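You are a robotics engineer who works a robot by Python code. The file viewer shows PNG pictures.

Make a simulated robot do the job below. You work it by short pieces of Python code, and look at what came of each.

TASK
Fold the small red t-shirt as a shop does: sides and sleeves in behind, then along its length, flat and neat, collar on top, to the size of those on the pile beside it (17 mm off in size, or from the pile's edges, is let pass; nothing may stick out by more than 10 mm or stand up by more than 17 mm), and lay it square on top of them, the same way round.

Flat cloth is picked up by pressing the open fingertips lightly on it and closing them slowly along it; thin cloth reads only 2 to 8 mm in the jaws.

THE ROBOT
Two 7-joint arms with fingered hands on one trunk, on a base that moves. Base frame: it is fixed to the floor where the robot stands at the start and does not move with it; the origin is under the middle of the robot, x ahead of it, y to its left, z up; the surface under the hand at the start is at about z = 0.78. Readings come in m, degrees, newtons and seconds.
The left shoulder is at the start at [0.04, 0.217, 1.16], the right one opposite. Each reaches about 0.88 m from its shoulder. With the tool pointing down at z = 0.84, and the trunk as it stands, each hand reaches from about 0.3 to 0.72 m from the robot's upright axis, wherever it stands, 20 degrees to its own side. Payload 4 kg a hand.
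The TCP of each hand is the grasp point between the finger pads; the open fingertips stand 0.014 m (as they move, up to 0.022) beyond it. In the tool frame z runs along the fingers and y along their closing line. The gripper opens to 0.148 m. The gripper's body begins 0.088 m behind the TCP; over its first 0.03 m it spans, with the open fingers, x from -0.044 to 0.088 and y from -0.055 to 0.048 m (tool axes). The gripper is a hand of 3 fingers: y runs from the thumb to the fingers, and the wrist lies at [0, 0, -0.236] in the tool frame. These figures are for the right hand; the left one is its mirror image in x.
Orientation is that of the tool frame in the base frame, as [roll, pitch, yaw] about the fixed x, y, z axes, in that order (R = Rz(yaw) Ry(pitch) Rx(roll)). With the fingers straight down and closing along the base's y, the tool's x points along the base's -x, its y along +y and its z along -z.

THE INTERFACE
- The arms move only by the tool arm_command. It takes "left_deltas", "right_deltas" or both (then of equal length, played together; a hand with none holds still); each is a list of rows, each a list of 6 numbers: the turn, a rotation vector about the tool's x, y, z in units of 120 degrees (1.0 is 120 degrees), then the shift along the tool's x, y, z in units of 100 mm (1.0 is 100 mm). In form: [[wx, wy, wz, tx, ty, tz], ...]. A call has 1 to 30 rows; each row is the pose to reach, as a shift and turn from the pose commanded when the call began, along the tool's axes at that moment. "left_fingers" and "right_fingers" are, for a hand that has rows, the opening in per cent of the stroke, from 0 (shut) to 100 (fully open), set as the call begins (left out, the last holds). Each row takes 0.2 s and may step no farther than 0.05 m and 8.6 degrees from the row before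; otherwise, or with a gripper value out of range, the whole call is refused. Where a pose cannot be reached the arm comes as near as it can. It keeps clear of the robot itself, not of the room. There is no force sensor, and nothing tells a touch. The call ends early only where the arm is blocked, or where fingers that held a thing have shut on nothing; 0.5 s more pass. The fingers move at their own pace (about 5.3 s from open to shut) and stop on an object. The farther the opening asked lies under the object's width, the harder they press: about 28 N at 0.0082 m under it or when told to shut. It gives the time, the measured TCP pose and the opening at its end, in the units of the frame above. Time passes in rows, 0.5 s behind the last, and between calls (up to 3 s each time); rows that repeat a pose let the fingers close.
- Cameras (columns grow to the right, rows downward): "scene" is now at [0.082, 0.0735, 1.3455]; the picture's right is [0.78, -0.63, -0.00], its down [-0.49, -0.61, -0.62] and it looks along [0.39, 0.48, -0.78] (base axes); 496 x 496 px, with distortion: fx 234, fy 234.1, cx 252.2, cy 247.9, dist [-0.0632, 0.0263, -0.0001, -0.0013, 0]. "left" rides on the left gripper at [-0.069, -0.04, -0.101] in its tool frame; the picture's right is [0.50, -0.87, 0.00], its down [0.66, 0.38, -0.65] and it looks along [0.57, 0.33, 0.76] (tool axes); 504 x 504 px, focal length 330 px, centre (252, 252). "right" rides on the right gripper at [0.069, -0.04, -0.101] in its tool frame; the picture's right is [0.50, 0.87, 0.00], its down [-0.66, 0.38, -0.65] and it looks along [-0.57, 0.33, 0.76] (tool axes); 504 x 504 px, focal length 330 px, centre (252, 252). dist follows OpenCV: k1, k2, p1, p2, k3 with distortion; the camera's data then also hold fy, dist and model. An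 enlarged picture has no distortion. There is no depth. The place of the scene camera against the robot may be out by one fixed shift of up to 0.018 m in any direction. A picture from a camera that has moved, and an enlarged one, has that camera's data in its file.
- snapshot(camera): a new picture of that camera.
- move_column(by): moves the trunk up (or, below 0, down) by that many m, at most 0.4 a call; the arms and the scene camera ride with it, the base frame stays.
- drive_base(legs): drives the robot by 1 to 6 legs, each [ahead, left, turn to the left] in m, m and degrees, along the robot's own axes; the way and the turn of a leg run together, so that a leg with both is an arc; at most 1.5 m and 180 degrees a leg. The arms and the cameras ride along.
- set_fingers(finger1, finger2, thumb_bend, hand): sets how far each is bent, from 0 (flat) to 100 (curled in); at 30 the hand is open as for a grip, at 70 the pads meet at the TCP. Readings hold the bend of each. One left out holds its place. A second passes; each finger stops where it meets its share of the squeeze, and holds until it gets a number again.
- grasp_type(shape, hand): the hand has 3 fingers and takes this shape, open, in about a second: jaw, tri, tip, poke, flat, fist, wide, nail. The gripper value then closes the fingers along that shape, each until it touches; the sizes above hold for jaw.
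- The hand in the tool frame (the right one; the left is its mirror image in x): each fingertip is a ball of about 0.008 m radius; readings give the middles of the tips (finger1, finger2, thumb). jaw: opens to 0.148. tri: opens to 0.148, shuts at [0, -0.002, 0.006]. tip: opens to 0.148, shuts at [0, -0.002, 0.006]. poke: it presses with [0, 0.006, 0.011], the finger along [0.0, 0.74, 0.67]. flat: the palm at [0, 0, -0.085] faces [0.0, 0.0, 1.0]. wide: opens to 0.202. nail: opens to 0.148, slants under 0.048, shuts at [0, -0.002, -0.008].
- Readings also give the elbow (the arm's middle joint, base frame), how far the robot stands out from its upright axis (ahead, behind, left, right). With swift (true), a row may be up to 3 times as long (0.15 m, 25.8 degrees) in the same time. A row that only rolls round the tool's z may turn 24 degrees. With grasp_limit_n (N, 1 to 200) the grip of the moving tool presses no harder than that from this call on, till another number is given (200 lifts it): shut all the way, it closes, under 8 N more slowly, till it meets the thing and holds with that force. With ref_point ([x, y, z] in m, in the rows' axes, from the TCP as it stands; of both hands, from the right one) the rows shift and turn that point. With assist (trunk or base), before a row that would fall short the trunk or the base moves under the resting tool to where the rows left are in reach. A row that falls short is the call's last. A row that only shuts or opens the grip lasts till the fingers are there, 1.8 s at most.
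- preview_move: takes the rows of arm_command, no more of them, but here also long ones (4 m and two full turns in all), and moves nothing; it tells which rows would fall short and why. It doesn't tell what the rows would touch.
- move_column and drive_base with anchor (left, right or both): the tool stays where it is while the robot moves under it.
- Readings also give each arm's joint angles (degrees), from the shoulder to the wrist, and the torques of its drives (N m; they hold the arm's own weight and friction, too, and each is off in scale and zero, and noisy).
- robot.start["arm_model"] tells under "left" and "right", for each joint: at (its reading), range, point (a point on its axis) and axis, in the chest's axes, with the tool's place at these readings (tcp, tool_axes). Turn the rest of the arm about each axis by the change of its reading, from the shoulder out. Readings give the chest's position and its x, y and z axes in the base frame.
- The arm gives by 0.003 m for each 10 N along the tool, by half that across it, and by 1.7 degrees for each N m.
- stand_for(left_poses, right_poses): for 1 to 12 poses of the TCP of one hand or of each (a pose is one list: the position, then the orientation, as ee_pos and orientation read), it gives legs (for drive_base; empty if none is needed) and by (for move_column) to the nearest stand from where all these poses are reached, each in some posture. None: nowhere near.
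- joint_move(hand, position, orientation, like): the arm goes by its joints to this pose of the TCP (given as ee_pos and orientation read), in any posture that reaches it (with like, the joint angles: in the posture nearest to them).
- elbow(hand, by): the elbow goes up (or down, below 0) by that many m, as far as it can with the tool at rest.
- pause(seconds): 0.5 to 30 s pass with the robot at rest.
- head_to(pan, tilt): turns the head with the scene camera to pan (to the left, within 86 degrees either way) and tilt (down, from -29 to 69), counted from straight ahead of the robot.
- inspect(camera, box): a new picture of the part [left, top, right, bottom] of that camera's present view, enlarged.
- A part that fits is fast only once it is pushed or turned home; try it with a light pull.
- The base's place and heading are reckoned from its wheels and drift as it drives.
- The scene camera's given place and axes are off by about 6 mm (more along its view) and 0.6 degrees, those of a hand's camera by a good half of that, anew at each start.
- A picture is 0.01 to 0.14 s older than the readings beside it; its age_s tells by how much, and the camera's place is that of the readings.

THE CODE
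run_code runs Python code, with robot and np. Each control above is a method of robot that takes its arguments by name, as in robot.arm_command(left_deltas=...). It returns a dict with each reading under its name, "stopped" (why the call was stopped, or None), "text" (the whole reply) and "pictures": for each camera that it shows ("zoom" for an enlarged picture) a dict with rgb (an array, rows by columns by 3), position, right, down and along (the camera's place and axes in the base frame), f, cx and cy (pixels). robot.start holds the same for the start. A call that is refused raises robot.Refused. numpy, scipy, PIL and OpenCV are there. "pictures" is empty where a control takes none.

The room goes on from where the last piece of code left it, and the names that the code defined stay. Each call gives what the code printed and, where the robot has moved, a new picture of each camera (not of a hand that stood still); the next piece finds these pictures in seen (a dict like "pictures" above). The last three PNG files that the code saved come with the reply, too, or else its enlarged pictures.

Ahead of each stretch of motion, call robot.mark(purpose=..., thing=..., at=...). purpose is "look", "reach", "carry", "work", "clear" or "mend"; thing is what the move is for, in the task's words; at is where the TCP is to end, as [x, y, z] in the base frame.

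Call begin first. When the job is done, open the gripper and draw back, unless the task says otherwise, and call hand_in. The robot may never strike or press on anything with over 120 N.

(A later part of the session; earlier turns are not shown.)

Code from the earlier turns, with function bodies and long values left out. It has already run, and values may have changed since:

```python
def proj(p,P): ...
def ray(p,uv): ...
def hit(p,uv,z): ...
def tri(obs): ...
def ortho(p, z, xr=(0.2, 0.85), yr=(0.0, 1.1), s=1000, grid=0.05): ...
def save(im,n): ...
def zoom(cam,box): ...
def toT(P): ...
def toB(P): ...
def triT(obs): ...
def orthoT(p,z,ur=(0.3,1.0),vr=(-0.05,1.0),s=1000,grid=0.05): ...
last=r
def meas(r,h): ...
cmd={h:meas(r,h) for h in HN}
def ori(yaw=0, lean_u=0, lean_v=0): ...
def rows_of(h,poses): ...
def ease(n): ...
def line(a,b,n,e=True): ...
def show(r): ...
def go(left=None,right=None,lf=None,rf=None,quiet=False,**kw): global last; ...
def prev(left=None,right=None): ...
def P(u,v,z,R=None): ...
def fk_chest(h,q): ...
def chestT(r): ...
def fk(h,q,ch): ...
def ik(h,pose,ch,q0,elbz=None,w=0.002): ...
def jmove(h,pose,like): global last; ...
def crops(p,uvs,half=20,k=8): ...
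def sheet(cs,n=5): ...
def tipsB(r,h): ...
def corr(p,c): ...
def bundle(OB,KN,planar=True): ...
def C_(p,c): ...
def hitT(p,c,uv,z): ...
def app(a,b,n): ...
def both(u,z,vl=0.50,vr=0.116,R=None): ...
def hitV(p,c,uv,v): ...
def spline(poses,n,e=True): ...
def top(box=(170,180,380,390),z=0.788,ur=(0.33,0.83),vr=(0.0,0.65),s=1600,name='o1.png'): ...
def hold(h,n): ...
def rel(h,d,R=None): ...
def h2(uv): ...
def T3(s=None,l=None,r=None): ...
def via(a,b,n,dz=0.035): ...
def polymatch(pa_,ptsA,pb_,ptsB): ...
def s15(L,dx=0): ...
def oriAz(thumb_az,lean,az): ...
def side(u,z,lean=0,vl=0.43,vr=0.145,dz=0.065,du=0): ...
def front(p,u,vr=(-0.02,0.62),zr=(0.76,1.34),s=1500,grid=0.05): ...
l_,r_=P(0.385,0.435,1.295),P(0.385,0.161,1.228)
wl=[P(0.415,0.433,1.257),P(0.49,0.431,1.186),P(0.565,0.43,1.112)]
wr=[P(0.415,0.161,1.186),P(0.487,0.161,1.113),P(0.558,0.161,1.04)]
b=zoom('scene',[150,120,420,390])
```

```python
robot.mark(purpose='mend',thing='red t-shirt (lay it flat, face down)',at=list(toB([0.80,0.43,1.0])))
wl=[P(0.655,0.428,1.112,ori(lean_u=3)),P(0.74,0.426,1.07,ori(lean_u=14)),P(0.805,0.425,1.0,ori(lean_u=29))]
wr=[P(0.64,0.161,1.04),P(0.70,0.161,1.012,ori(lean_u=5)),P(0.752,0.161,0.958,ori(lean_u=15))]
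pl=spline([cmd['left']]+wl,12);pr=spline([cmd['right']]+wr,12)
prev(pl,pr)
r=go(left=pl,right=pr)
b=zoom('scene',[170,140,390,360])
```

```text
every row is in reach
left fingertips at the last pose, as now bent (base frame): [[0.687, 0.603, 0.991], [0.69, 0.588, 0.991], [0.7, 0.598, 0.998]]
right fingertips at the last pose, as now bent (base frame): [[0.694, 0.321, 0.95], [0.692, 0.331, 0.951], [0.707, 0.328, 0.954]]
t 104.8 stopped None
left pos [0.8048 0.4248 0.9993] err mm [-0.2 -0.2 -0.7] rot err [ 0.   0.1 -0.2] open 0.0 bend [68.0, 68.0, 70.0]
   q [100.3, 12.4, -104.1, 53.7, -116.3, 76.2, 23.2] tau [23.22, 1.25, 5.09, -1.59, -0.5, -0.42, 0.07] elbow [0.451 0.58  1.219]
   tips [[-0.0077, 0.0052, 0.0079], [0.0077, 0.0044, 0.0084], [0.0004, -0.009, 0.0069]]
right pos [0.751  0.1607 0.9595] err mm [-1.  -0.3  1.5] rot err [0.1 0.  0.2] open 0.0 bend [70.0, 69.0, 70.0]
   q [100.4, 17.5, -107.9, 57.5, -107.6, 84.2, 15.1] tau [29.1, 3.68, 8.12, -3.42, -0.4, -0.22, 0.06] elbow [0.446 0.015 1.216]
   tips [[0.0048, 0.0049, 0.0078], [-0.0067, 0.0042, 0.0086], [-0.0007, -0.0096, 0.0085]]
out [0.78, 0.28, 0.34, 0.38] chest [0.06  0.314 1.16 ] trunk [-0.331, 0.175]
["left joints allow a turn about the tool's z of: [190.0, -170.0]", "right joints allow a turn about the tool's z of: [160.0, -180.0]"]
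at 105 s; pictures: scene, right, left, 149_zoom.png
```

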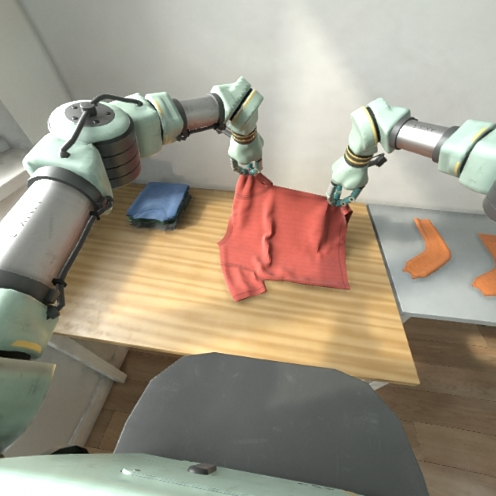

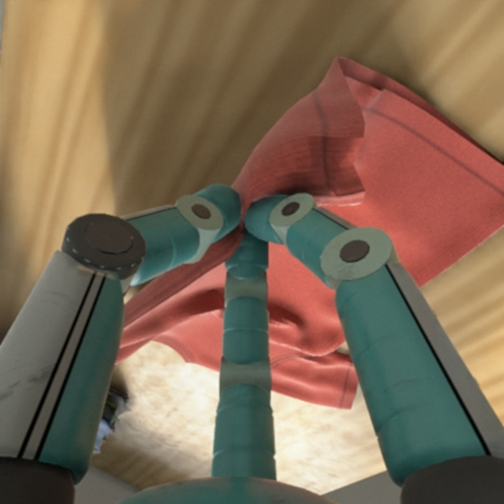

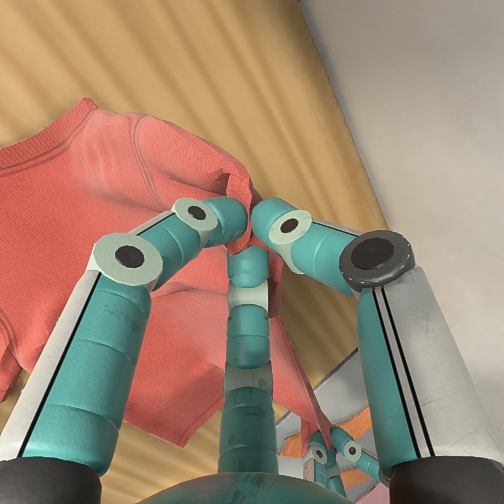

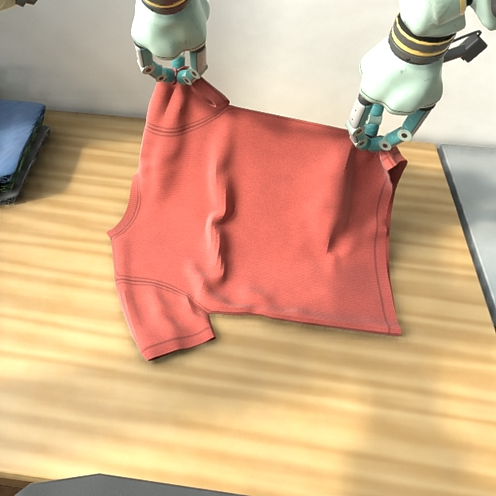

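```python
robot.mark(purpose='mend',thing='red t-shirt (lay it flat, face down)',at=list(toB([0.895,0.425,0.825])))
wl=[P(0.872,0.425,0.91,ori(lean_u=48)),P(0.895,0.425,0.825,ori(lean_u=60))]
wr=[P(0.815,0.161,0.885,ori(lean_u=31)),P(0.848,0.161,0.822,ori(lean_u=44))]
pl=spline([cmd['left']]+wl,10);pr=spline([cmd['right']]+wr,10)
prev(pl,pr)
```

```text
every row is in reach
left fingertips at the last pose, as now bent (base frame): [[0.779, 0.624, 0.817], [0.782, 0.61, 0.817], [0.787, 0.618, 0.829]]
right fingertips at the last pose, as now bent (base frame): [[0.792, 0.343, 0.814], [0.79, 0.353, 0.815], [0.802, 0.349, 0.825]]
at 105 s; pictures: scene
```

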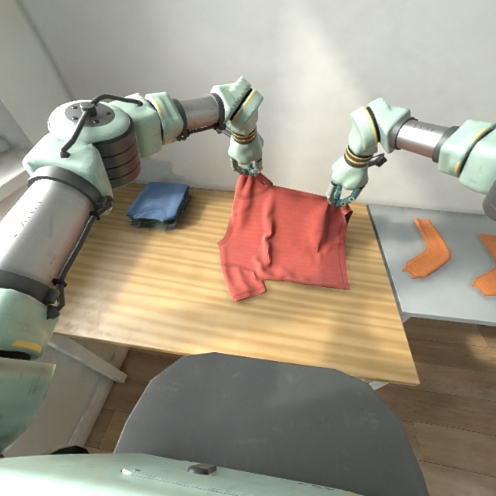

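```python
r=go(left=pl,right=pr)
b=zoom('scene',[180,160,380,360])
```

```text
t 108.5 stopped None
left pos [0.8989 0.4247 0.823 ] err mm [ 3.9 -0.3 -2. ] rot err [ 0.   0.2 -0.1] open 0.0 bend [68.0, 68.0, 70.0]
   q [72.1, 0.0, -101.2, 22.1, -155.0, 26.3, 65.1] tau [23.66, 0.13, 1.81, -0.28, -0.53, -0.21, 0.14] elbow [0.439 0.501 1.043]
   tips [[-0.0077, 0.0052, 0.0079], [0.0077, 0.0044, 0.0084], [0.0004, -0.009, 0.0069]]
right pos [0.8469 0.1606 0.8231] err mm [-1.1 -0.4  1.1] rot err [-0.1  0.1 -0. ] open 0.0 bend [70.0, 69.0, 70.0]
   q [80.3, 14.5, -106.5, 49.5, -137.1, 44.8, 49.1] tau [30.36, 4.26, 6.68, -2.55, -0.88, -0.24, 0.12] elbow [0.447 0.034 1.092]
   tips [[0.0048, 0.0049, 0.0078], [-0.0067, 0.0042, 0.0086], [-0.0007, -0.0096, 0.0085]]
out [0.87, 0.28, 0.28, 0.36] chest [0.06  0.313 1.16 ] trunk [-0.331, 0.175]
["left joints allow a turn about the tool's z of: [260.0, -130.0]", "right joints allow a turn about the tool's z of: [150.0, -240.0]"]
at 109 s; pictures: scene, right, left, 154_zoom.png
```

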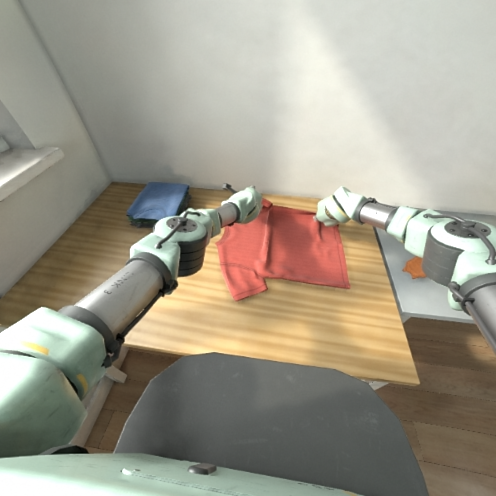

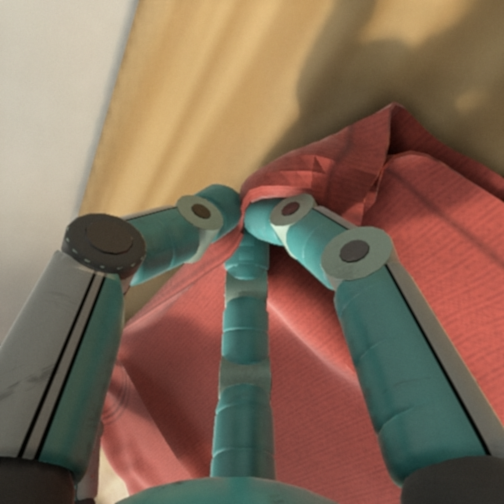

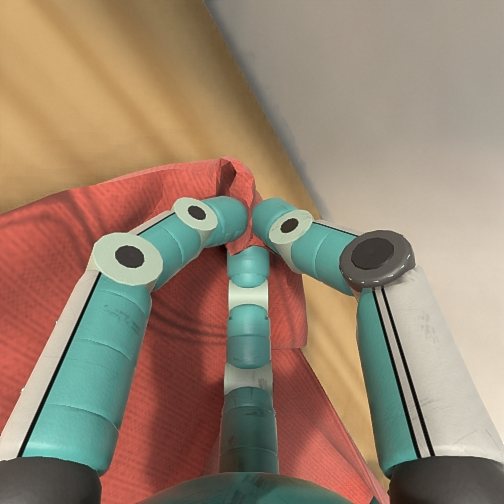

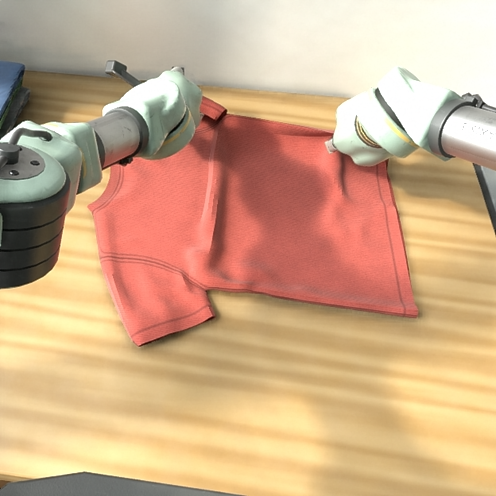

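```python
robot.mark(purpose='clear',thing='red t-shirt',at=list(toB([0.60,0.50,0.93])))
r=go(left=hold('left',1),right=hold('right',1),lf=30,rf=30,quiet=True)
pl=spline([cmd['left'],P(0.897,0.428,0.875,ori(lean_u=58)),P(0.82,0.46,0.93,ori(lean_u=36)),P(0.60,0.54,0.93)],15)
pr=spline([cmd['right'],P(0.858,0.158,0.872,ori(lean_u=44)),P(0.79,0.13,0.92,ori(lean_u=26)),P(0.60,0.07,0.92)],15)
prev(pl,pr)
r=go(left=pl,right=pr)
c=top(box=(180,165,385,370),ur=(0.42,1.0),vr=(0.02,0.64),s=1500)
```

```text
["left joints allow a turn about the tool's z of: [260.0, -130.0]", "right joints allow a turn about the tool's z of: [150.0, -240.0]"]
every row is in reach
left fingertips at the last pose, as now bent (base frame): [[0.443, 0.683, 0.924], [0.455, 0.631, 0.924], [0.492, 0.668, 0.924]]
right fingertips at the last pose, as now bent (base frame): [[0.559, 0.174, 0.915], [0.547, 0.225, 0.916], [0.597, 0.209, 0.915]]
t 114.1 stopped None
left pos [0.5998 0.54   0.9294] err mm [-0.2  0.  -0.6] rot err [-0.2  0.  -0.1] open 0.0449 bend [58.0, 58.0, 58.0]
   q [103.8, 37.2, -111.3, 90.0, -106.2, 92.0, 22.1] tau [19.39, -0.97, 6.26, -0.93, -0.3, -0.02, 0.23] elbow [0.394 0.729 1.224]
   tips [[-0.0261, 0.0153, 0.0061], [0.027, 0.0144, 0.0061], [0.0007, -0.03, 0.0063]]
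right pos [0.5989 0.0699 0.9213] err mm [-1.1 -0.1  1.3] rot err [-0.1  0.   0. ] open 0.0463 bend [58.0, 58.0, 58.0]
   q [104.5, 38.7, -113.9, 90.1, -105.2, 89.9, 21.2] tau [23.45, 2.8, 9.38, -3.45, -0.34, 0.01, 0.1] elbow [ 0.389 -0.109  1.224]
   tips [[0.0267, 0.0147, 0.0064], [-0.0268, 0.0145, 0.0043], [0.0001, -0.0303, 0.0062]]
out [0.62, 0.28, 0.49, 0.5] chest [0.059 0.314 1.16 ] trunk [-0.331, 0.175]
["left joints allow a turn about the tool's z of: [190.0, -180.0]", "right joints allow a turn about the tool's z of: [180.0, -190.0]"]
at 114 s; pictures: scene, right, left, o1.png
```

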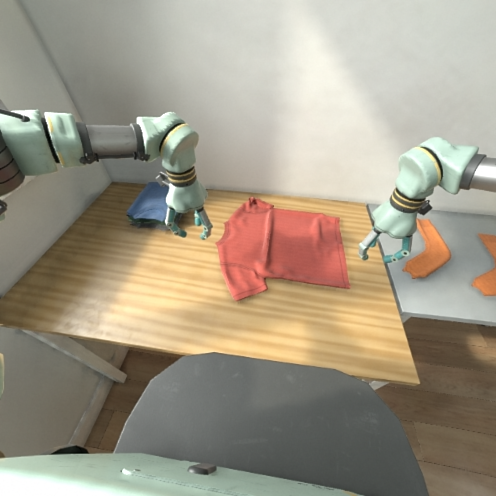

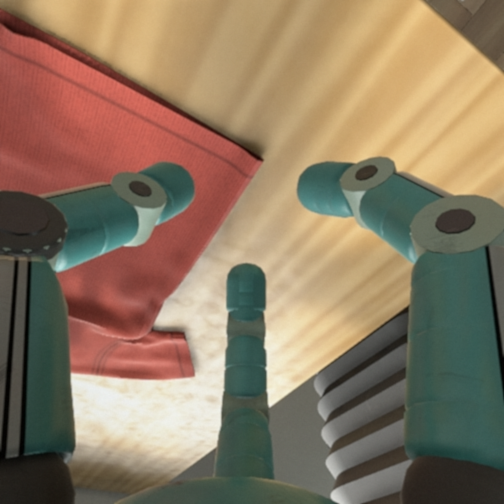

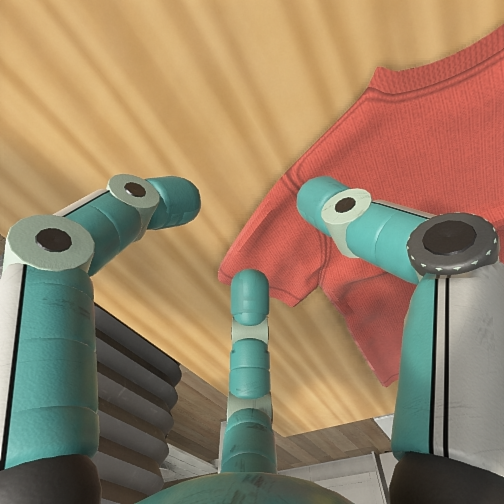

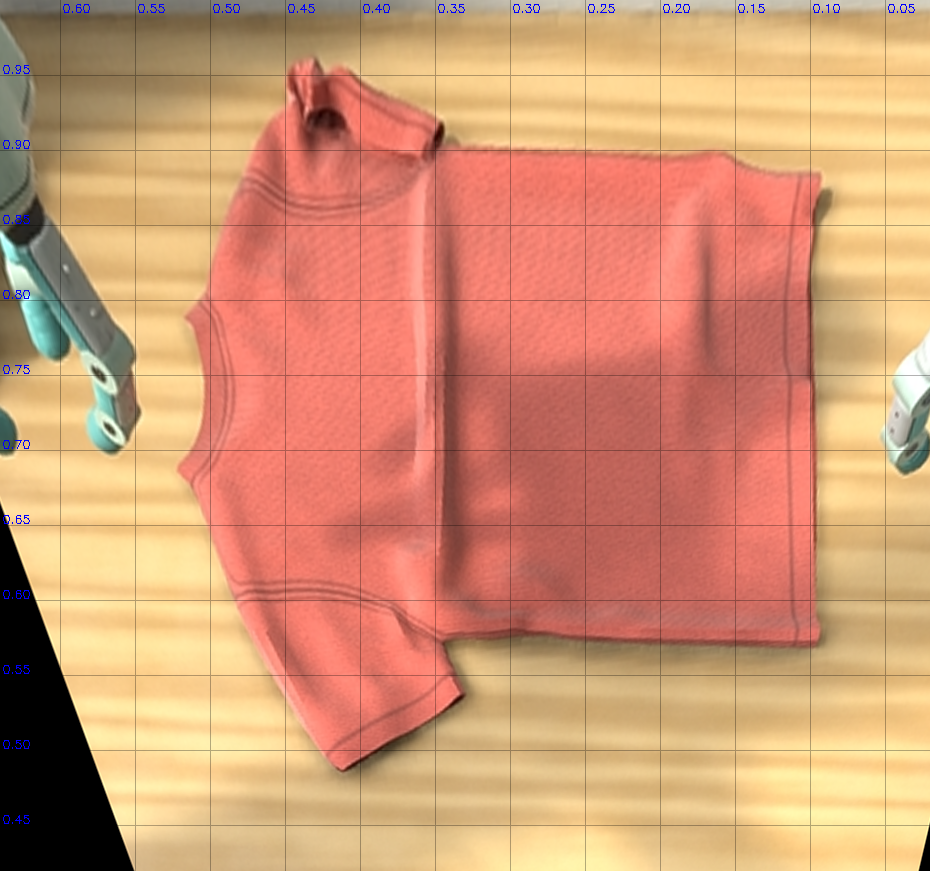

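```python
robot.mark(purpose='work',thing='red t-shirt (smooth it flat)',at=list(toB([0.708,0.475,0.794])))
tl_,tr_=P(0.708,0.450,0.7935),P(0.708,0.160,0.7925)
r=go(left=via(cmd['left'],tl_,11),right=via(cmd['right'],tr_,11),lf=58,rf=58)
r=go(left=line(cmd['left'],P(0.700,0.474,0.7935),7),right=line(cmd['right'],P(0.700,0.149,0.7925),7))
c=top(box=(180,165,385,370),ur=(0.42,1.0),vr=(0.02,0.64),s=1500)
```

```text
t 117.1 stopped None
left pos [0.7088 0.4503 0.7957] err mm [0.8 0.3 2.2] rot err [ 0.   0.1 -0.1] open 0.0854 bend [46.0, 47.0, 47.0]
   q [83.8, 7.6, -109.8, 36.8, -102.1, 86.2, 3.1] tau [20.13, 0.79, 2.21, -0.53, -0.2, -0.02, 0.2] elbow [0.456 0.551 1.111]
   tips [[-0.0446, 0.0264, 0.0056], [0.0432, 0.0248, 0.0059], [-0.0005, -0.0503, 0.0062]]
right pos [0.7072 0.1586 0.7967] err mm [-0.8 -1.4  4.2] rot err [-0.1  0.1 -0.1] open 0.085 bend [47.0, 47.0, 47.0]
   q [84.7, 10.4, -111.6, 39.9, -100.5, 85.0, 3.8] tau [25.43, 3.22, 4.53, -3.1, -0.23, -0.19, 0.06] elbow [0.455 0.059 1.116]
   tips [[0.0438, 0.0253, 0.0061], [-0.0433, 0.0264, 0.006], [-0.0011, -0.05, 0.0052]]
out [0.74, 0.28, 0.31, 0.33] chest [0.058 0.314 1.16 ] trunk [-0.331, 0.175]
["left joints allow a turn about the tool's z of: [170.0, -170.0]", "right joints allow a turn about the tool's z of: [170.0, -170.0]"]
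t 119.2 stopped None
left pos [0.7007 0.472  0.7959] err mm [ 0.7 -2.   2.4] rot err [-0.2  0.1 -0.1] open 0.0859 bend [47.0, 46.0, 47.0]
   q [84.7, 12.7, -109.9, 44.5, -102.8, 84.7, 6.2] tau [19.79, 3.5, 2.12, -1.18, -0.71, 0.04, 0.1] elbow [0.453 0.583 1.117]
   tips [[-0.0436, 0.0245, 0.0061], [0.0448, 0.0258, 0.0059], [-0.0005, -0.0503, 0.0062]]
right pos [0.7006 0.1503 0.7967] err mm [0.6 1.3 4.2] rot err [-0.  0.  0.] open 0.0864 bend [47.0, 46.0, 47.0]
   q [85.4, 13.3, -111.6, 45.3, -101.1, 83.8, 6.5] tau [23.59, 5.12, 3.16, -2.83, -0.95, 0.22, 0.1] elbow [0.453 0.04  1.121]
   tips [[0.0441, 0.0252, 0.0067], [-0.0441, 0.0258, 0.0061], [-0.0009, -0.051, 0.0054]]
out [0.73, 0.28, 0.35, 0.35] chest [0.059 0.314 1.16 ] trunk [-0.331, 0.175]
["left joints allow a turn about the tool's z of: [170.0, -170.0]", "right joints allow a turn about the tool's z of: [170.0, -170.0]"]
at 119 s; pictures: scene, right, left, o1.png
```

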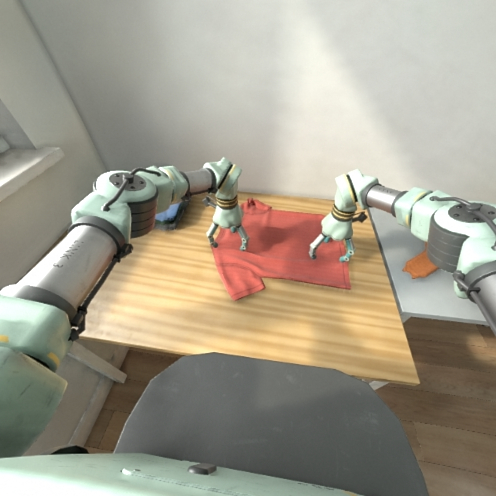

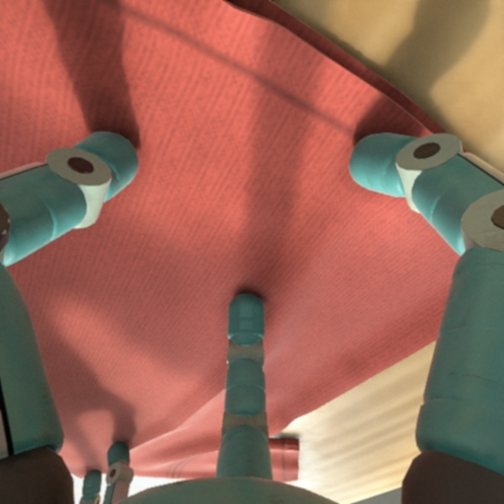

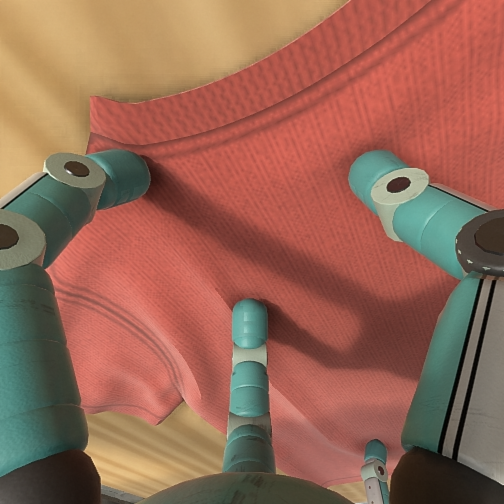

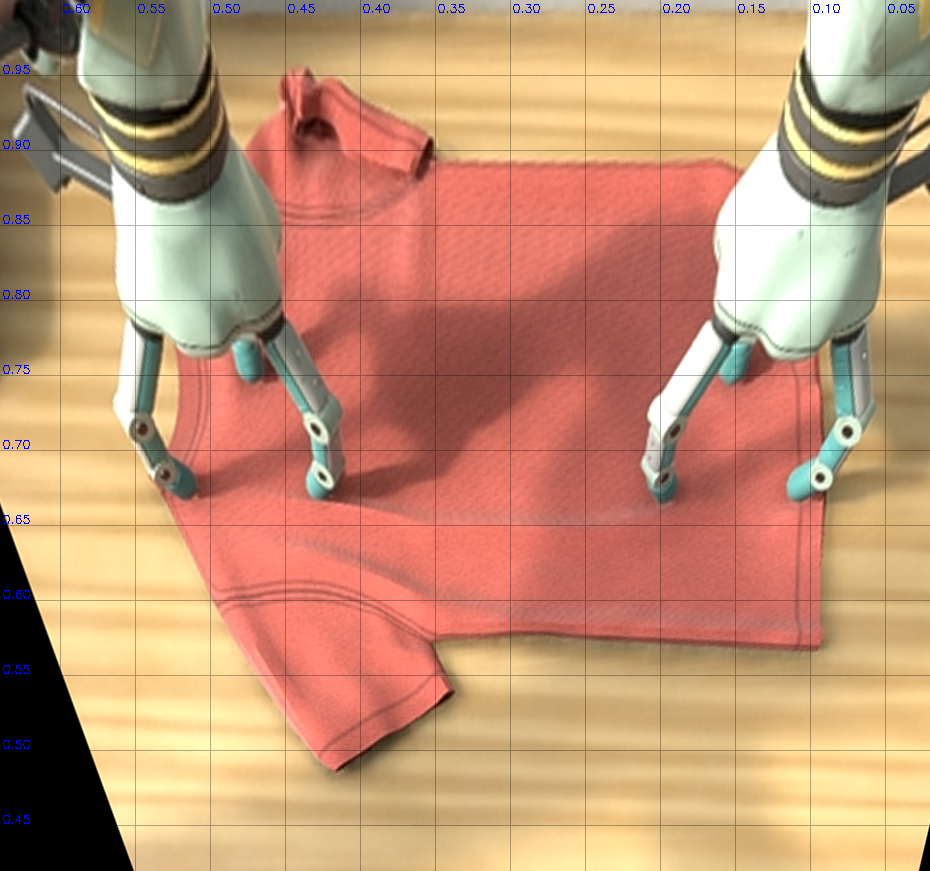

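```python
robot.mark(purpose='reach',thing='red t-shirt (near sleeve tip and hem corner)',at=list(toB([0.481,0.417,0.83])))
tl_,tr_=P(0.481,0.417,0.83,ori(yaw=-8,lean_u=2)),P(0.564,0.109,0.83,ori(lean_u=2))
pl=spline([cmd['left'],rel('left',(-0.004,0,0.03)),P(0.60,0.445,0.855,ori(yaw=-4)),tl_],11)
pr=spline([cmd['right'],rel('right',(-0.004,0,0.028)),P(0.63,0.128,0.845),tr_],11)
r=go(left=pl,right=pr,lf=47,rf=47)
sc=C_(zoom('scene',[185,185,385,385]),'scene');Lc=C_(r['pictures']['left'],'left');Rc=C_(r['pictures']['right'],'right')
save(orthoT(sc,0.786,ur=(0.42,1.0),vr=(0.02,0.64),s=1500),'o1.png')
save(np.hstack([orthoT(Lc,0.784,ur=(0.42,0.64),vr=(0.30,0.54),s=2500,grid=0.02),orthoT(Rc,0.784,ur=(0.48,0.70),vr=(0.04,0.28),s=2500,grid=0.02)]),'o2.png')
```

```text
t 121.9 stopped None
left pos [0.4805 0.4172 0.8302] err mm [-0.5  0.2  0.2] rot err [-0.1  0.1 -0. ] open 0.0689 bend [51.0, 51.0, 51.0]
   q [92.4, 28.1, -111.5, 115.3, -123.5, 83.6, 56.6] tau [17.1, 1.49, 5.85, 0.74, -0.31, -0.01, 0.15] elbow [0.428 0.678 1.164]
   tips [[-0.0376, 0.0217, 0.0065], [0.0366, 0.0215, 0.0061], [-0.0003, -0.0422, 0.0058]]
right pos [0.5626 0.108  0.8317] err mm [-1.4 -1.   1.7] rot err [ 0.1  0.1 -0.1] open 0.0696 bend [51.0, 51.0, 51.0]
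   q [94.5, 37.6, -114.0, 99.6, -114.7, 79.7, 39.5] tau [23.45, 4.07, 8.94, -1.86, -0.36, 0.08, 0.09] elbow [ 0.399 -0.103  1.172]
   tips [[0.0367, 0.0218, 0.0049], [-0.0371, 0.0219, 0.0054], [0.0, -0.0416, 0.006]]
out [0.58, 0.28, 0.43, 0.5] chest [0.058 0.313 1.16 ] trunk [-0.331, 0.175]
["left joints allow a turn about the tool's z of: [240.0, -150.0]", "right joints allow a turn about the tool's z of: [160.0, -210.0]"]
Traceback (most recent call last):
  File "code64", line 7, in <module>
    sc=C_(zoom('scene',[185,185,385,385]),'scene');Lc=C_(r['pictures']['left'],'left');Rc=C_(r['pictures']['right'],'right')
                                                         ~~~~~~~~~~~~~^^^^^^^^
KeyError: 'left'
at 122 s; pictures: scene, right, left, 166_zoom.png
```

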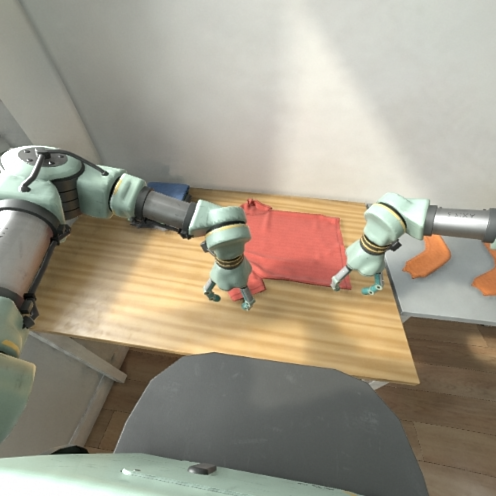

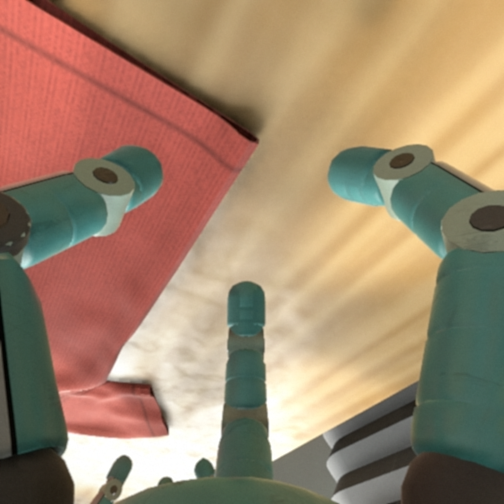

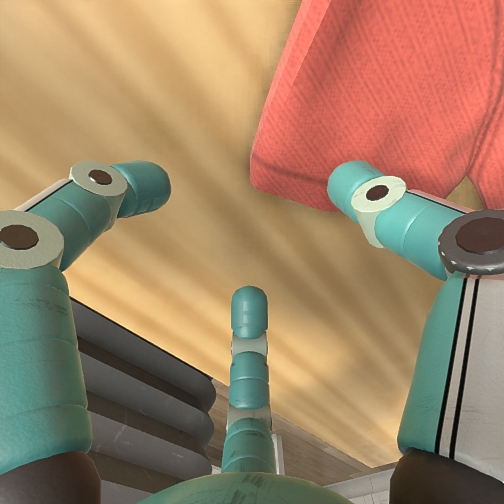

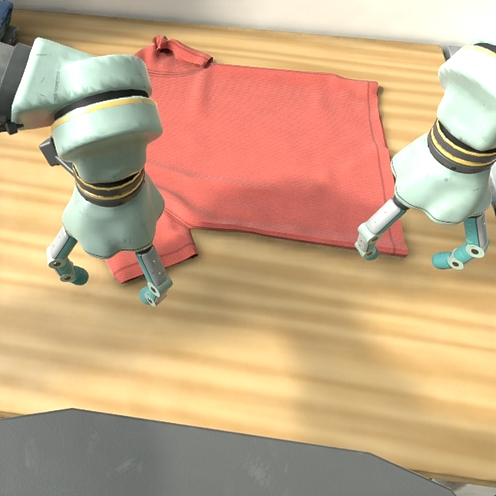

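```python
def snap(c): return C_(robot.snapshot(camera=c)['pictures'][c],c)
Lc=C_(seen['left'],'left');Rc=C_(seen['right'],'right')
save(np.hstack([orthoT(Lc,0.784,ur=(0.42,0.64),vr=(0.30,0.54),s=2500,grid=0.02),orthoT(Rc,0.784,ur=(0.48,0.70),vr=(0.04,0.28),s=2500,grid=0.02)]),'o2.png')
print(toT(hit(Lc,(251,185),0.785)),toT(hit(Rc,(259,141),0.784)))
```

```text
[0.48077934 0.41319409 0.785     ] [0.56530184 0.09001311 0.784     ]
at 122 s; pictures: o2.png
```

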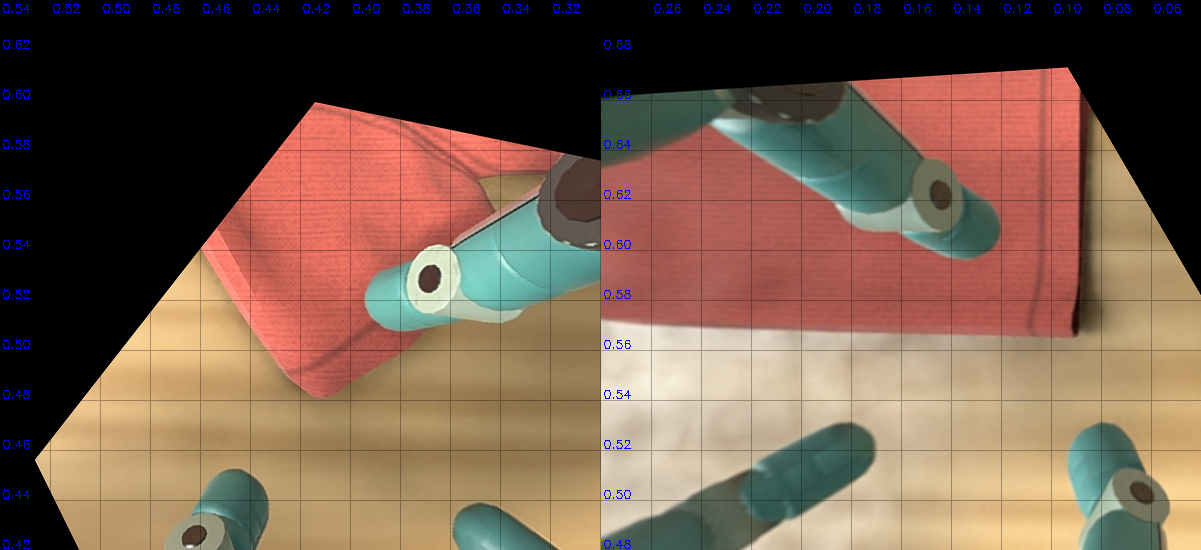

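```python
tl_,tr_=P(0.478,0.413,0.7938,ori(yaw=-8,lean_u=2)),P(0.562,0.108,0.7928,ori(lean_u=2))
r=go(left=line(cmd['left'],tl_,4),right=line(cmd['right'],tr_,4))
def fing(hand,**k):
    global last
    r=robot.set_fingers(hand=hand,**k); last=r; return r
robot.mark(purpose='work',thing='red t-shirt (pinch the near edge)',at=list(toB(tl_[0])))
try:
    r=fing('both',finger1=68,finger2=68)
except robot.Refused as e:
    print('refused',e)
    r=fing('left',finger1=68,finger2=68); r=fing('right',finger1=68,finger2=68)
show(r)
a=zoom('right',[110,90,400,380]);b=zoom('left',[110,90,400,380]);save(np.hstack([b['rgb'],a['rgb']]),'o1.png')
```

```text
t 123.0 stopped None
left pos [0.4771 0.4127 0.7954] err mm [-0.9 -0.3  1.6] rot err [-0.1  0.2 -0. ] open 0.0689 bend [51.0, 52.0, 51.0]
   q [88.3, 26.8, -112.8, 113.4, -126.9, 81.7, 58.4] tau [15.22, 0.52, 4.64, 0.79, -0.34, -0.18, 0.16] elbow [0.431 0.67  1.138]
   tips [[-0.0376, 0.0217, 0.0065], [0.0356, 0.021, 0.0053], [-0.0007, -0.0434, 0.0061]]
right pos [0.5606 0.1071 0.796 ] err mm [-1.4 -0.9  3.2] rot err [0.1 0.2 0. ] open 0.0698 bend [52.0, 51.0, 51.0]
   q [91.3, 36.7, -116.0, 97.9, -115.6, 75.4, 41.3] tau [20.79, 3.61, 7.47, -2.53, -0.5, -0.16, 0.07] elbow [ 0.402 -0.099  1.154]
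   tips [[0.0354, 0.0211, 0.0063], [-0.0371, 0.0219, 0.0054], [0.0, -0.0416, 0.006]]
out [0.58, 0.28, 0.43, 0.49] chest [0.058 0.313 1.159] trunk [-0.331, 0.175]
["left joints allow a turn about the tool's z of: [240.0, -150.0]", "right joints allow a turn about the tool's z of: [160.0, -220.0]"]
refused name a hand and at least one of finger1, finger2, thumb_bend, and nothing else
t 125.4 stopped None
left pos [0.4767 0.4126 0.7967] err mm [-1.3 -0.4  2.9] rot err [-0.1  0.4 -0.1] open 0.0576 bend [52.0, 52.0, 51.0]
   q [90.2, 26.3, -114.3, 113.4, -124.7, 80.1, 58.8] tau [15.12, 1.16, 3.98, 0.79, -0.55, -0.08, 0.16] elbow [0.432 0.668 1.144]
   tips [[-0.0363, 0.0209, 0.0069], [0.0361, 0.0208, 0.0063], [-0.0007, -0.0434, 0.0061]]
right pos [0.5604 0.1085 0.798 ] err mm [-1.6  0.5  5.2] rot err [0.4 0.3 0. ] open 0.0552 bend [53.0, 54.0, 51.0]
   q [91.9, 36.8, -115.7, 97.8, -114.8, 75.8, 40.5] tau [18.09, 4.73, 5.68, -2.56, -1.12, 0.0, 0.13] elbow [ 0.402 -0.1    1.152]
   tips [[0.0342, 0.0191, 0.0069], [-0.0311, 0.0187, 0.0078], [0.0, -0.0416, 0.006]]
out [0.58, 0.28, 0.42, 0.49] chest [0.057 0.314 1.154] trunk [-0.326, 0.18]
at 125 s; pictures: scene, right, left, o1.png
```

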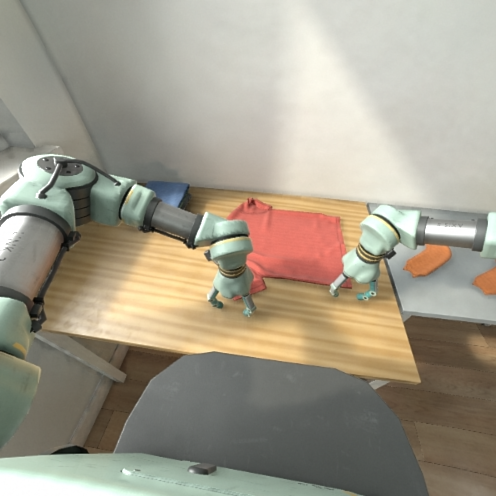

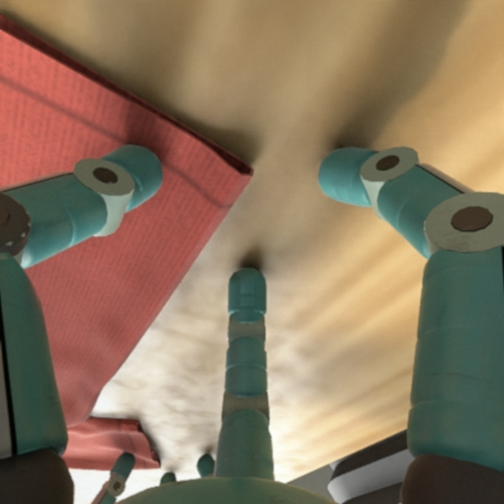

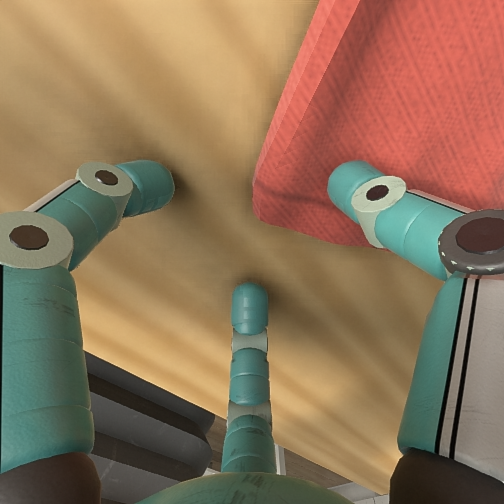

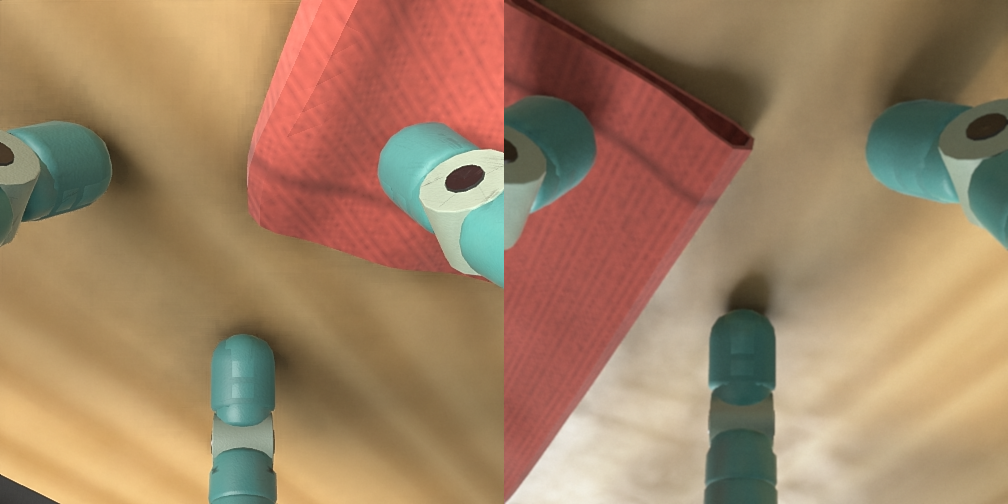

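```python
r=go(left=hold('left',2),right=hold('right',2),lf=0,rf=0,grasp_limit_n=8)
a=zoom('right',[150,130,350,330]);b=zoom('left',[150,130,350,330]);save(np.hstack([b['rgb'],a['rgb']]),'o1.png')
```

```text
t 128.7 stopped None
left pos [0.4769 0.4132 0.7966] err mm [-1.1  0.2  2.8] rot err [-0.1  0.2 -0. ] open 0.0 bend [69.0, 69.0, 69.0]
   q [90.2, 26.4, -114.3, 113.5, -125.0, 80.1, 59.0] tau [15.07, 0.71, 4.37, 0.92, -0.62, -0.32, 0.2] elbow [0.432 0.668 1.144]
   tips [[-0.0071, 0.0031, 0.0077], [0.0085, 0.0041, 0.0074], [-0.0005, -0.0104, 0.0063]]
right pos [0.5611 0.1076 0.7974] err mm [-0.9 -0.4  4.6] rot err [ 0.1 -0.1 -0. ] open 0.0 bend [70.0, 71.0, 68.0]
   q [91.9, 36.8, -115.8, 98.0, -115.4, 75.7, 41.1] tau [18.59, 4.11, 6.13, -1.97, -0.46, -0.05, 0.08] elbow [ 0.402 -0.099  1.152]
   tips [[0.007, 0.003, 0.0071], [-0.0033, 0.0025, 0.0081], [0.0001, -0.0137, 0.0071]]
out [0.56, 0.28, 0.42, 0.49] chest [0.057 0.314 1.154] trunk [-0.326, 0.18]
["left joints allow a turn about the tool's z of: [250.0, -150.0]", "right joints allow a turn about the tool's z of: [160.0, -220.0]"]
at 129 s; pictures: scene, right, left, o1.png
```

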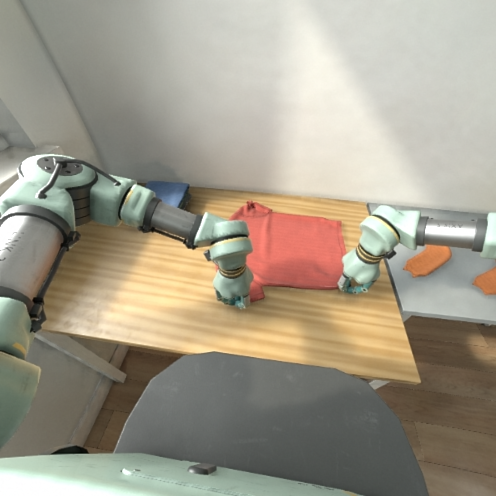

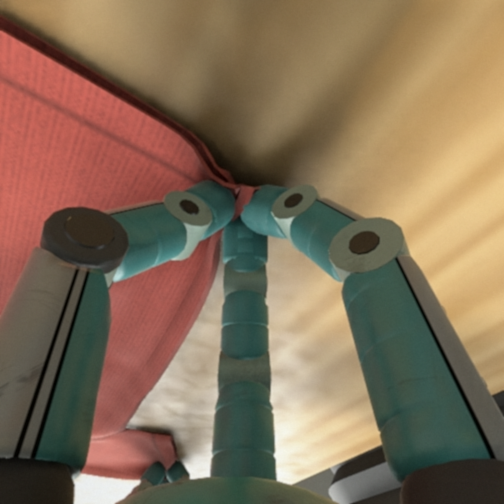

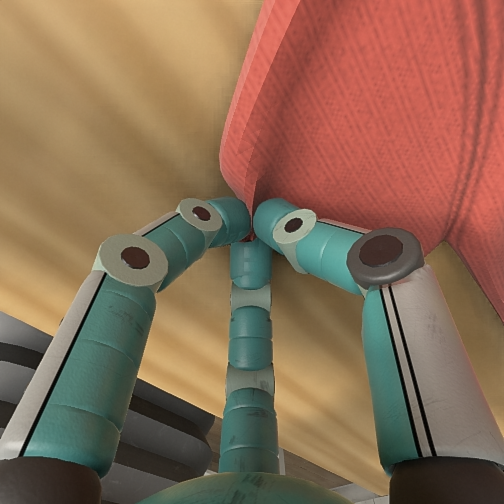

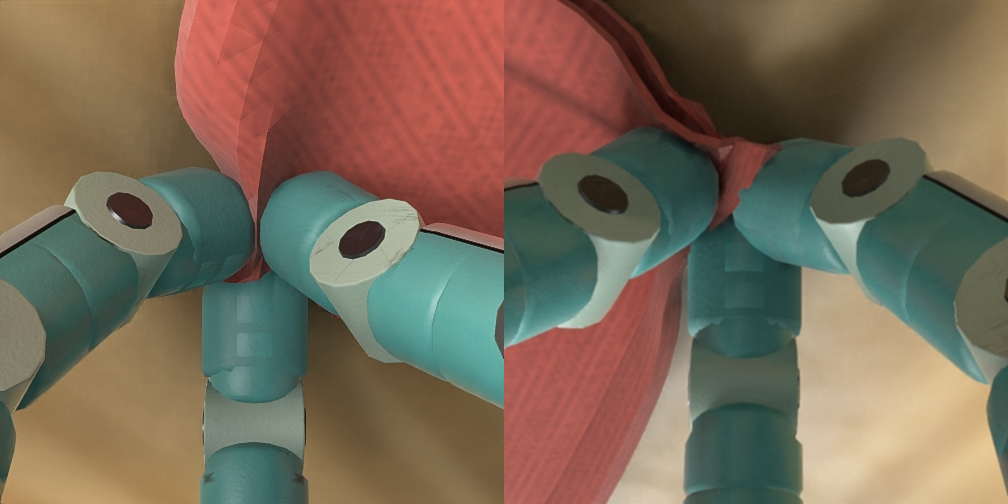

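```python
robot.mark(purpose='work',thing='red t-shirt (draw it near and raise the near side)',at=list(toB([0.365,0.413,0.935])))
RL=ori(yaw=-8,lean_u=2)
pl=spline([cmd['left'],P(0.44,0.414,0.815,RL),P(0.385,0.414,0.85,RL),P(0.365,0.414,0.895,ori(yaw=-6)),P(0.365,0.414,0.932,ori(yaw=-5))],14)
pr=spline([cmd['right'],P(0.52,0.107,0.812),P(0.455,0.107,0.825),P(0.415,0.107,0.838),P(0.385,0.107,0.850)],14)
prev(pl,pr)
r=go(left=pl,right=pr)
c=top(box=(150,185,400,435),ur=(0.32,0.9),vr=(0.02,0.64),s=1500)
```

```text
every row is in reach
left fingertips at the last pose, as now bent (base frame): [[0.259, 0.492, 0.924], [0.26, 0.477, 0.925], [0.272, 0.487, 0.926]]
right fingertips at the last pose, as now bent (base frame): [[0.349, 0.183, 0.844], [0.347, 0.193, 0.843], [0.364, 0.193, 0.844]]
t 132.6 stopped None
left pos [0.3642 0.4137 0.9317] err mm [-0.8 -0.3 -0.3] rot err [-0.1  0.3 -0.1] open 0.0 bend [69.0, 69.0, 69.0]
   q [103.3, 29.0, -101.7, 139.2, -114.0, 92.9, 75.6] tau [15.62, 1.05, 5.32, 0.01, -0.12, 0.18, 0.12] elbow [0.419 0.682 1.226]
   tips [[-0.0071, 0.0031, 0.0077], [0.0085, 0.0041, 0.0074], [-0.0005, -0.0104, 0.0063]]
right pos [0.384  0.1057 0.8513] err mm [-1.  -1.3  1.3] rot err [-0.  -0.1  0. ] open 0.0 bend [70.0, 71.0, 68.0]
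   q [98.5, 48.1, -117.1, 138.8, -127.5, 85.7, 66.6] tau [17.31, 3.43, 7.66, -0.94, -0.18, 0.19, 0.19] elbow [ 0.356 -0.156  1.18 ]
   tips [[0.0071, 0.0013, 0.0064], [-0.0033, 0.0025, 0.0081], [0.0004, -0.0126, 0.0071]]
out [0.44, 0.28, 0.44, 0.55] chest [0.057 0.313 1.154] trunk [-0.326, 0.18]
["left joints allow a turn about the tool's z of: [250.0, -140.0]", "right joints allow a turn about the tool's z of: [150.0, -250.0]"]
at 133 s; pictures: scene, right, left, o1.png
```

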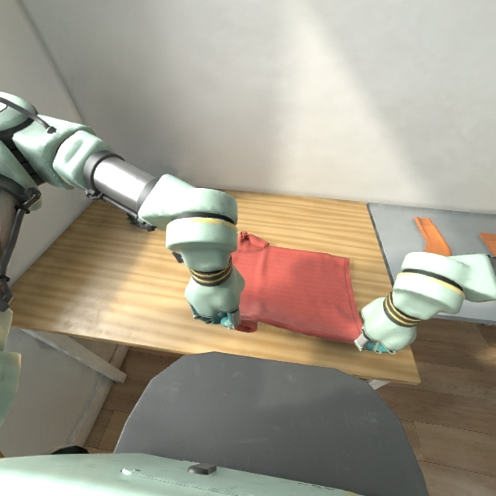

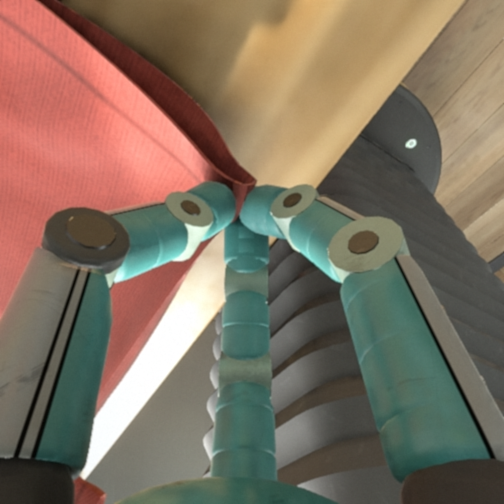

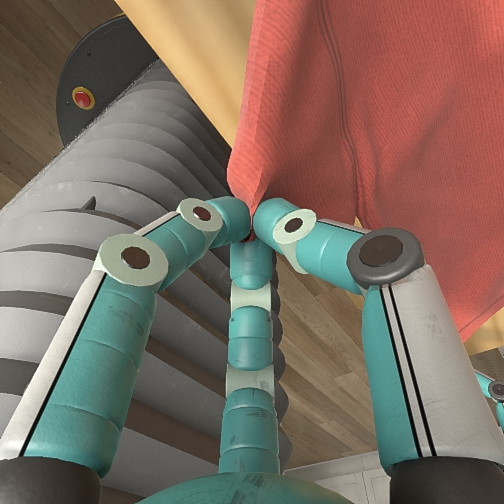

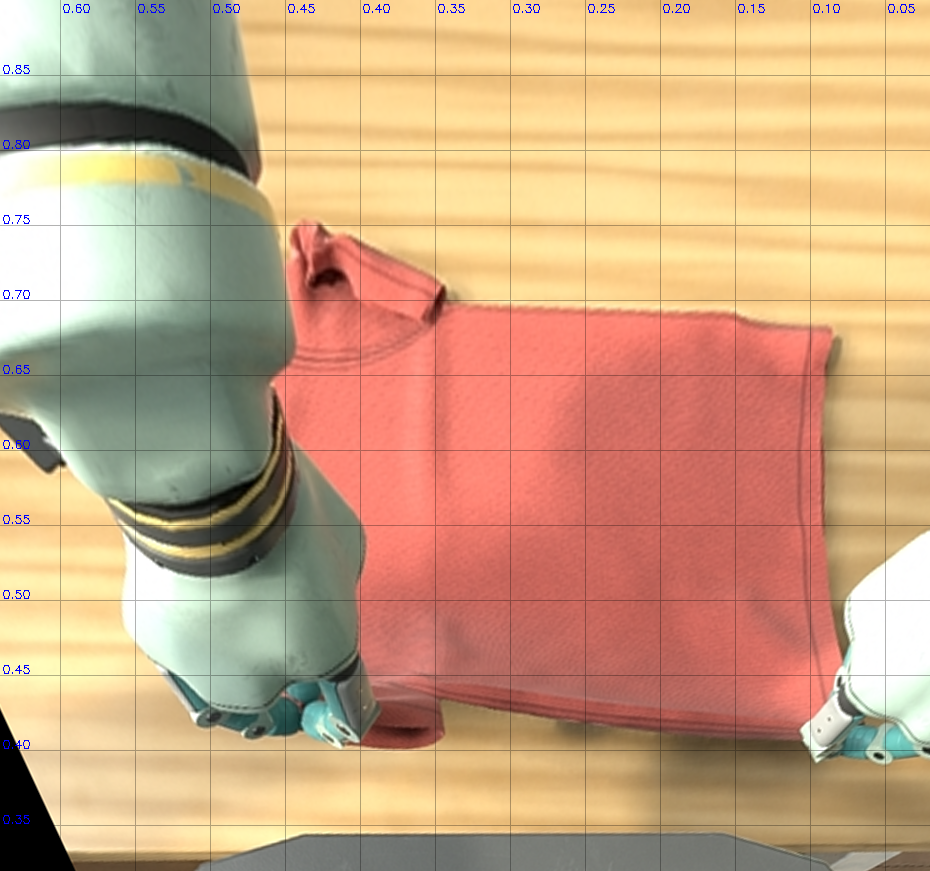

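```python
robot.mark(purpose='work',thing='red t-shirt (fold the near side and sleeve in)',at=list(toB([0.565,0.416,0.875])))
pl=spline([cmd['left'],P(0.445,0.415,0.940,ori(yaw=-3,lean_u=-6)),P(0.518,0.416,0.917,ori(lean_u=-18)),P(0.566,0.416,0.874,ori(lean_u=-28))],12)
pr=spline([cmd['right'],P(0.438,0.107,0.852,ori(lean_u=-12)),P(0.467,0.108,0.843,ori(lean_u=-28)),P(0.486,0.108,0.827,ori(lean_u=-42))],12)
prev(pl,pr)
r=go(left=pl,right=pr)
c=top(box=(150,185,400,435),ur=(0.32,0.9),vr=(0.02,0.64),s=1500)
```

```text
every row is in reach
left fingertips at the last pose, as now bent (base frame): [[0.45, 0.538, 0.868], [0.453, 0.523, 0.87], [0.464, 0.534, 0.864]]
right fingertips at the last pose, as now bent (base frame): [[0.444, 0.205, 0.824], [0.441, 0.215, 0.824], [0.453, 0.215, 0.814]]
t 135.8 stopped None
left pos [0.5662 0.4158 0.8737] err mm [ 0.2 -0.2 -0.3] rot err [-0.  -0.2 -0.1] open 0.0 bend [69.0, 69.0, 69.0]
   q [93.7, 11.6, -115.0, 58.4, -91.9, 112.6, 3.6] tau [21.81, 0.85, 4.97, -1.12, -0.11, 0.27, 0.25] elbow [0.457 0.577 1.166]
   tips [[-0.0071, 0.0031, 0.0077], [0.0085, 0.0041, 0.0074], [-0.0005, -0.0104, 0.0063]]
right pos [0.4851 0.1073 0.8283] err mm [-0.9 -0.7  1.3] rot err [0.2 0.2 0. ] open 0.0 bend [70.0, 70.0, 68.0]
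   q [90.6, 24.5, -123.4, 69.7, -87.7, 113.7, -2.8] tau [25.99, 3.64, 7.12, -2.85, 0.08, 0.42, 0.15] elbow [ 0.436 -0.031  1.142]
   tips [[0.0071, 0.0013, 0.0064], [-0.003, 0.003, 0.0076], [0.0004, -0.0126, 0.0071]]
out [0.68, 0.28, 0.34, 0.43] chest [0.059 0.313 1.154] trunk [-0.326, 0.18]
["left joints allow a turn about the tool's z of: [170.0, -170.0]", "right joints allow a turn about the tool's z of: [180.0, -160.0]"]
at 136 s; pictures: scene, right, left, o1.png
```

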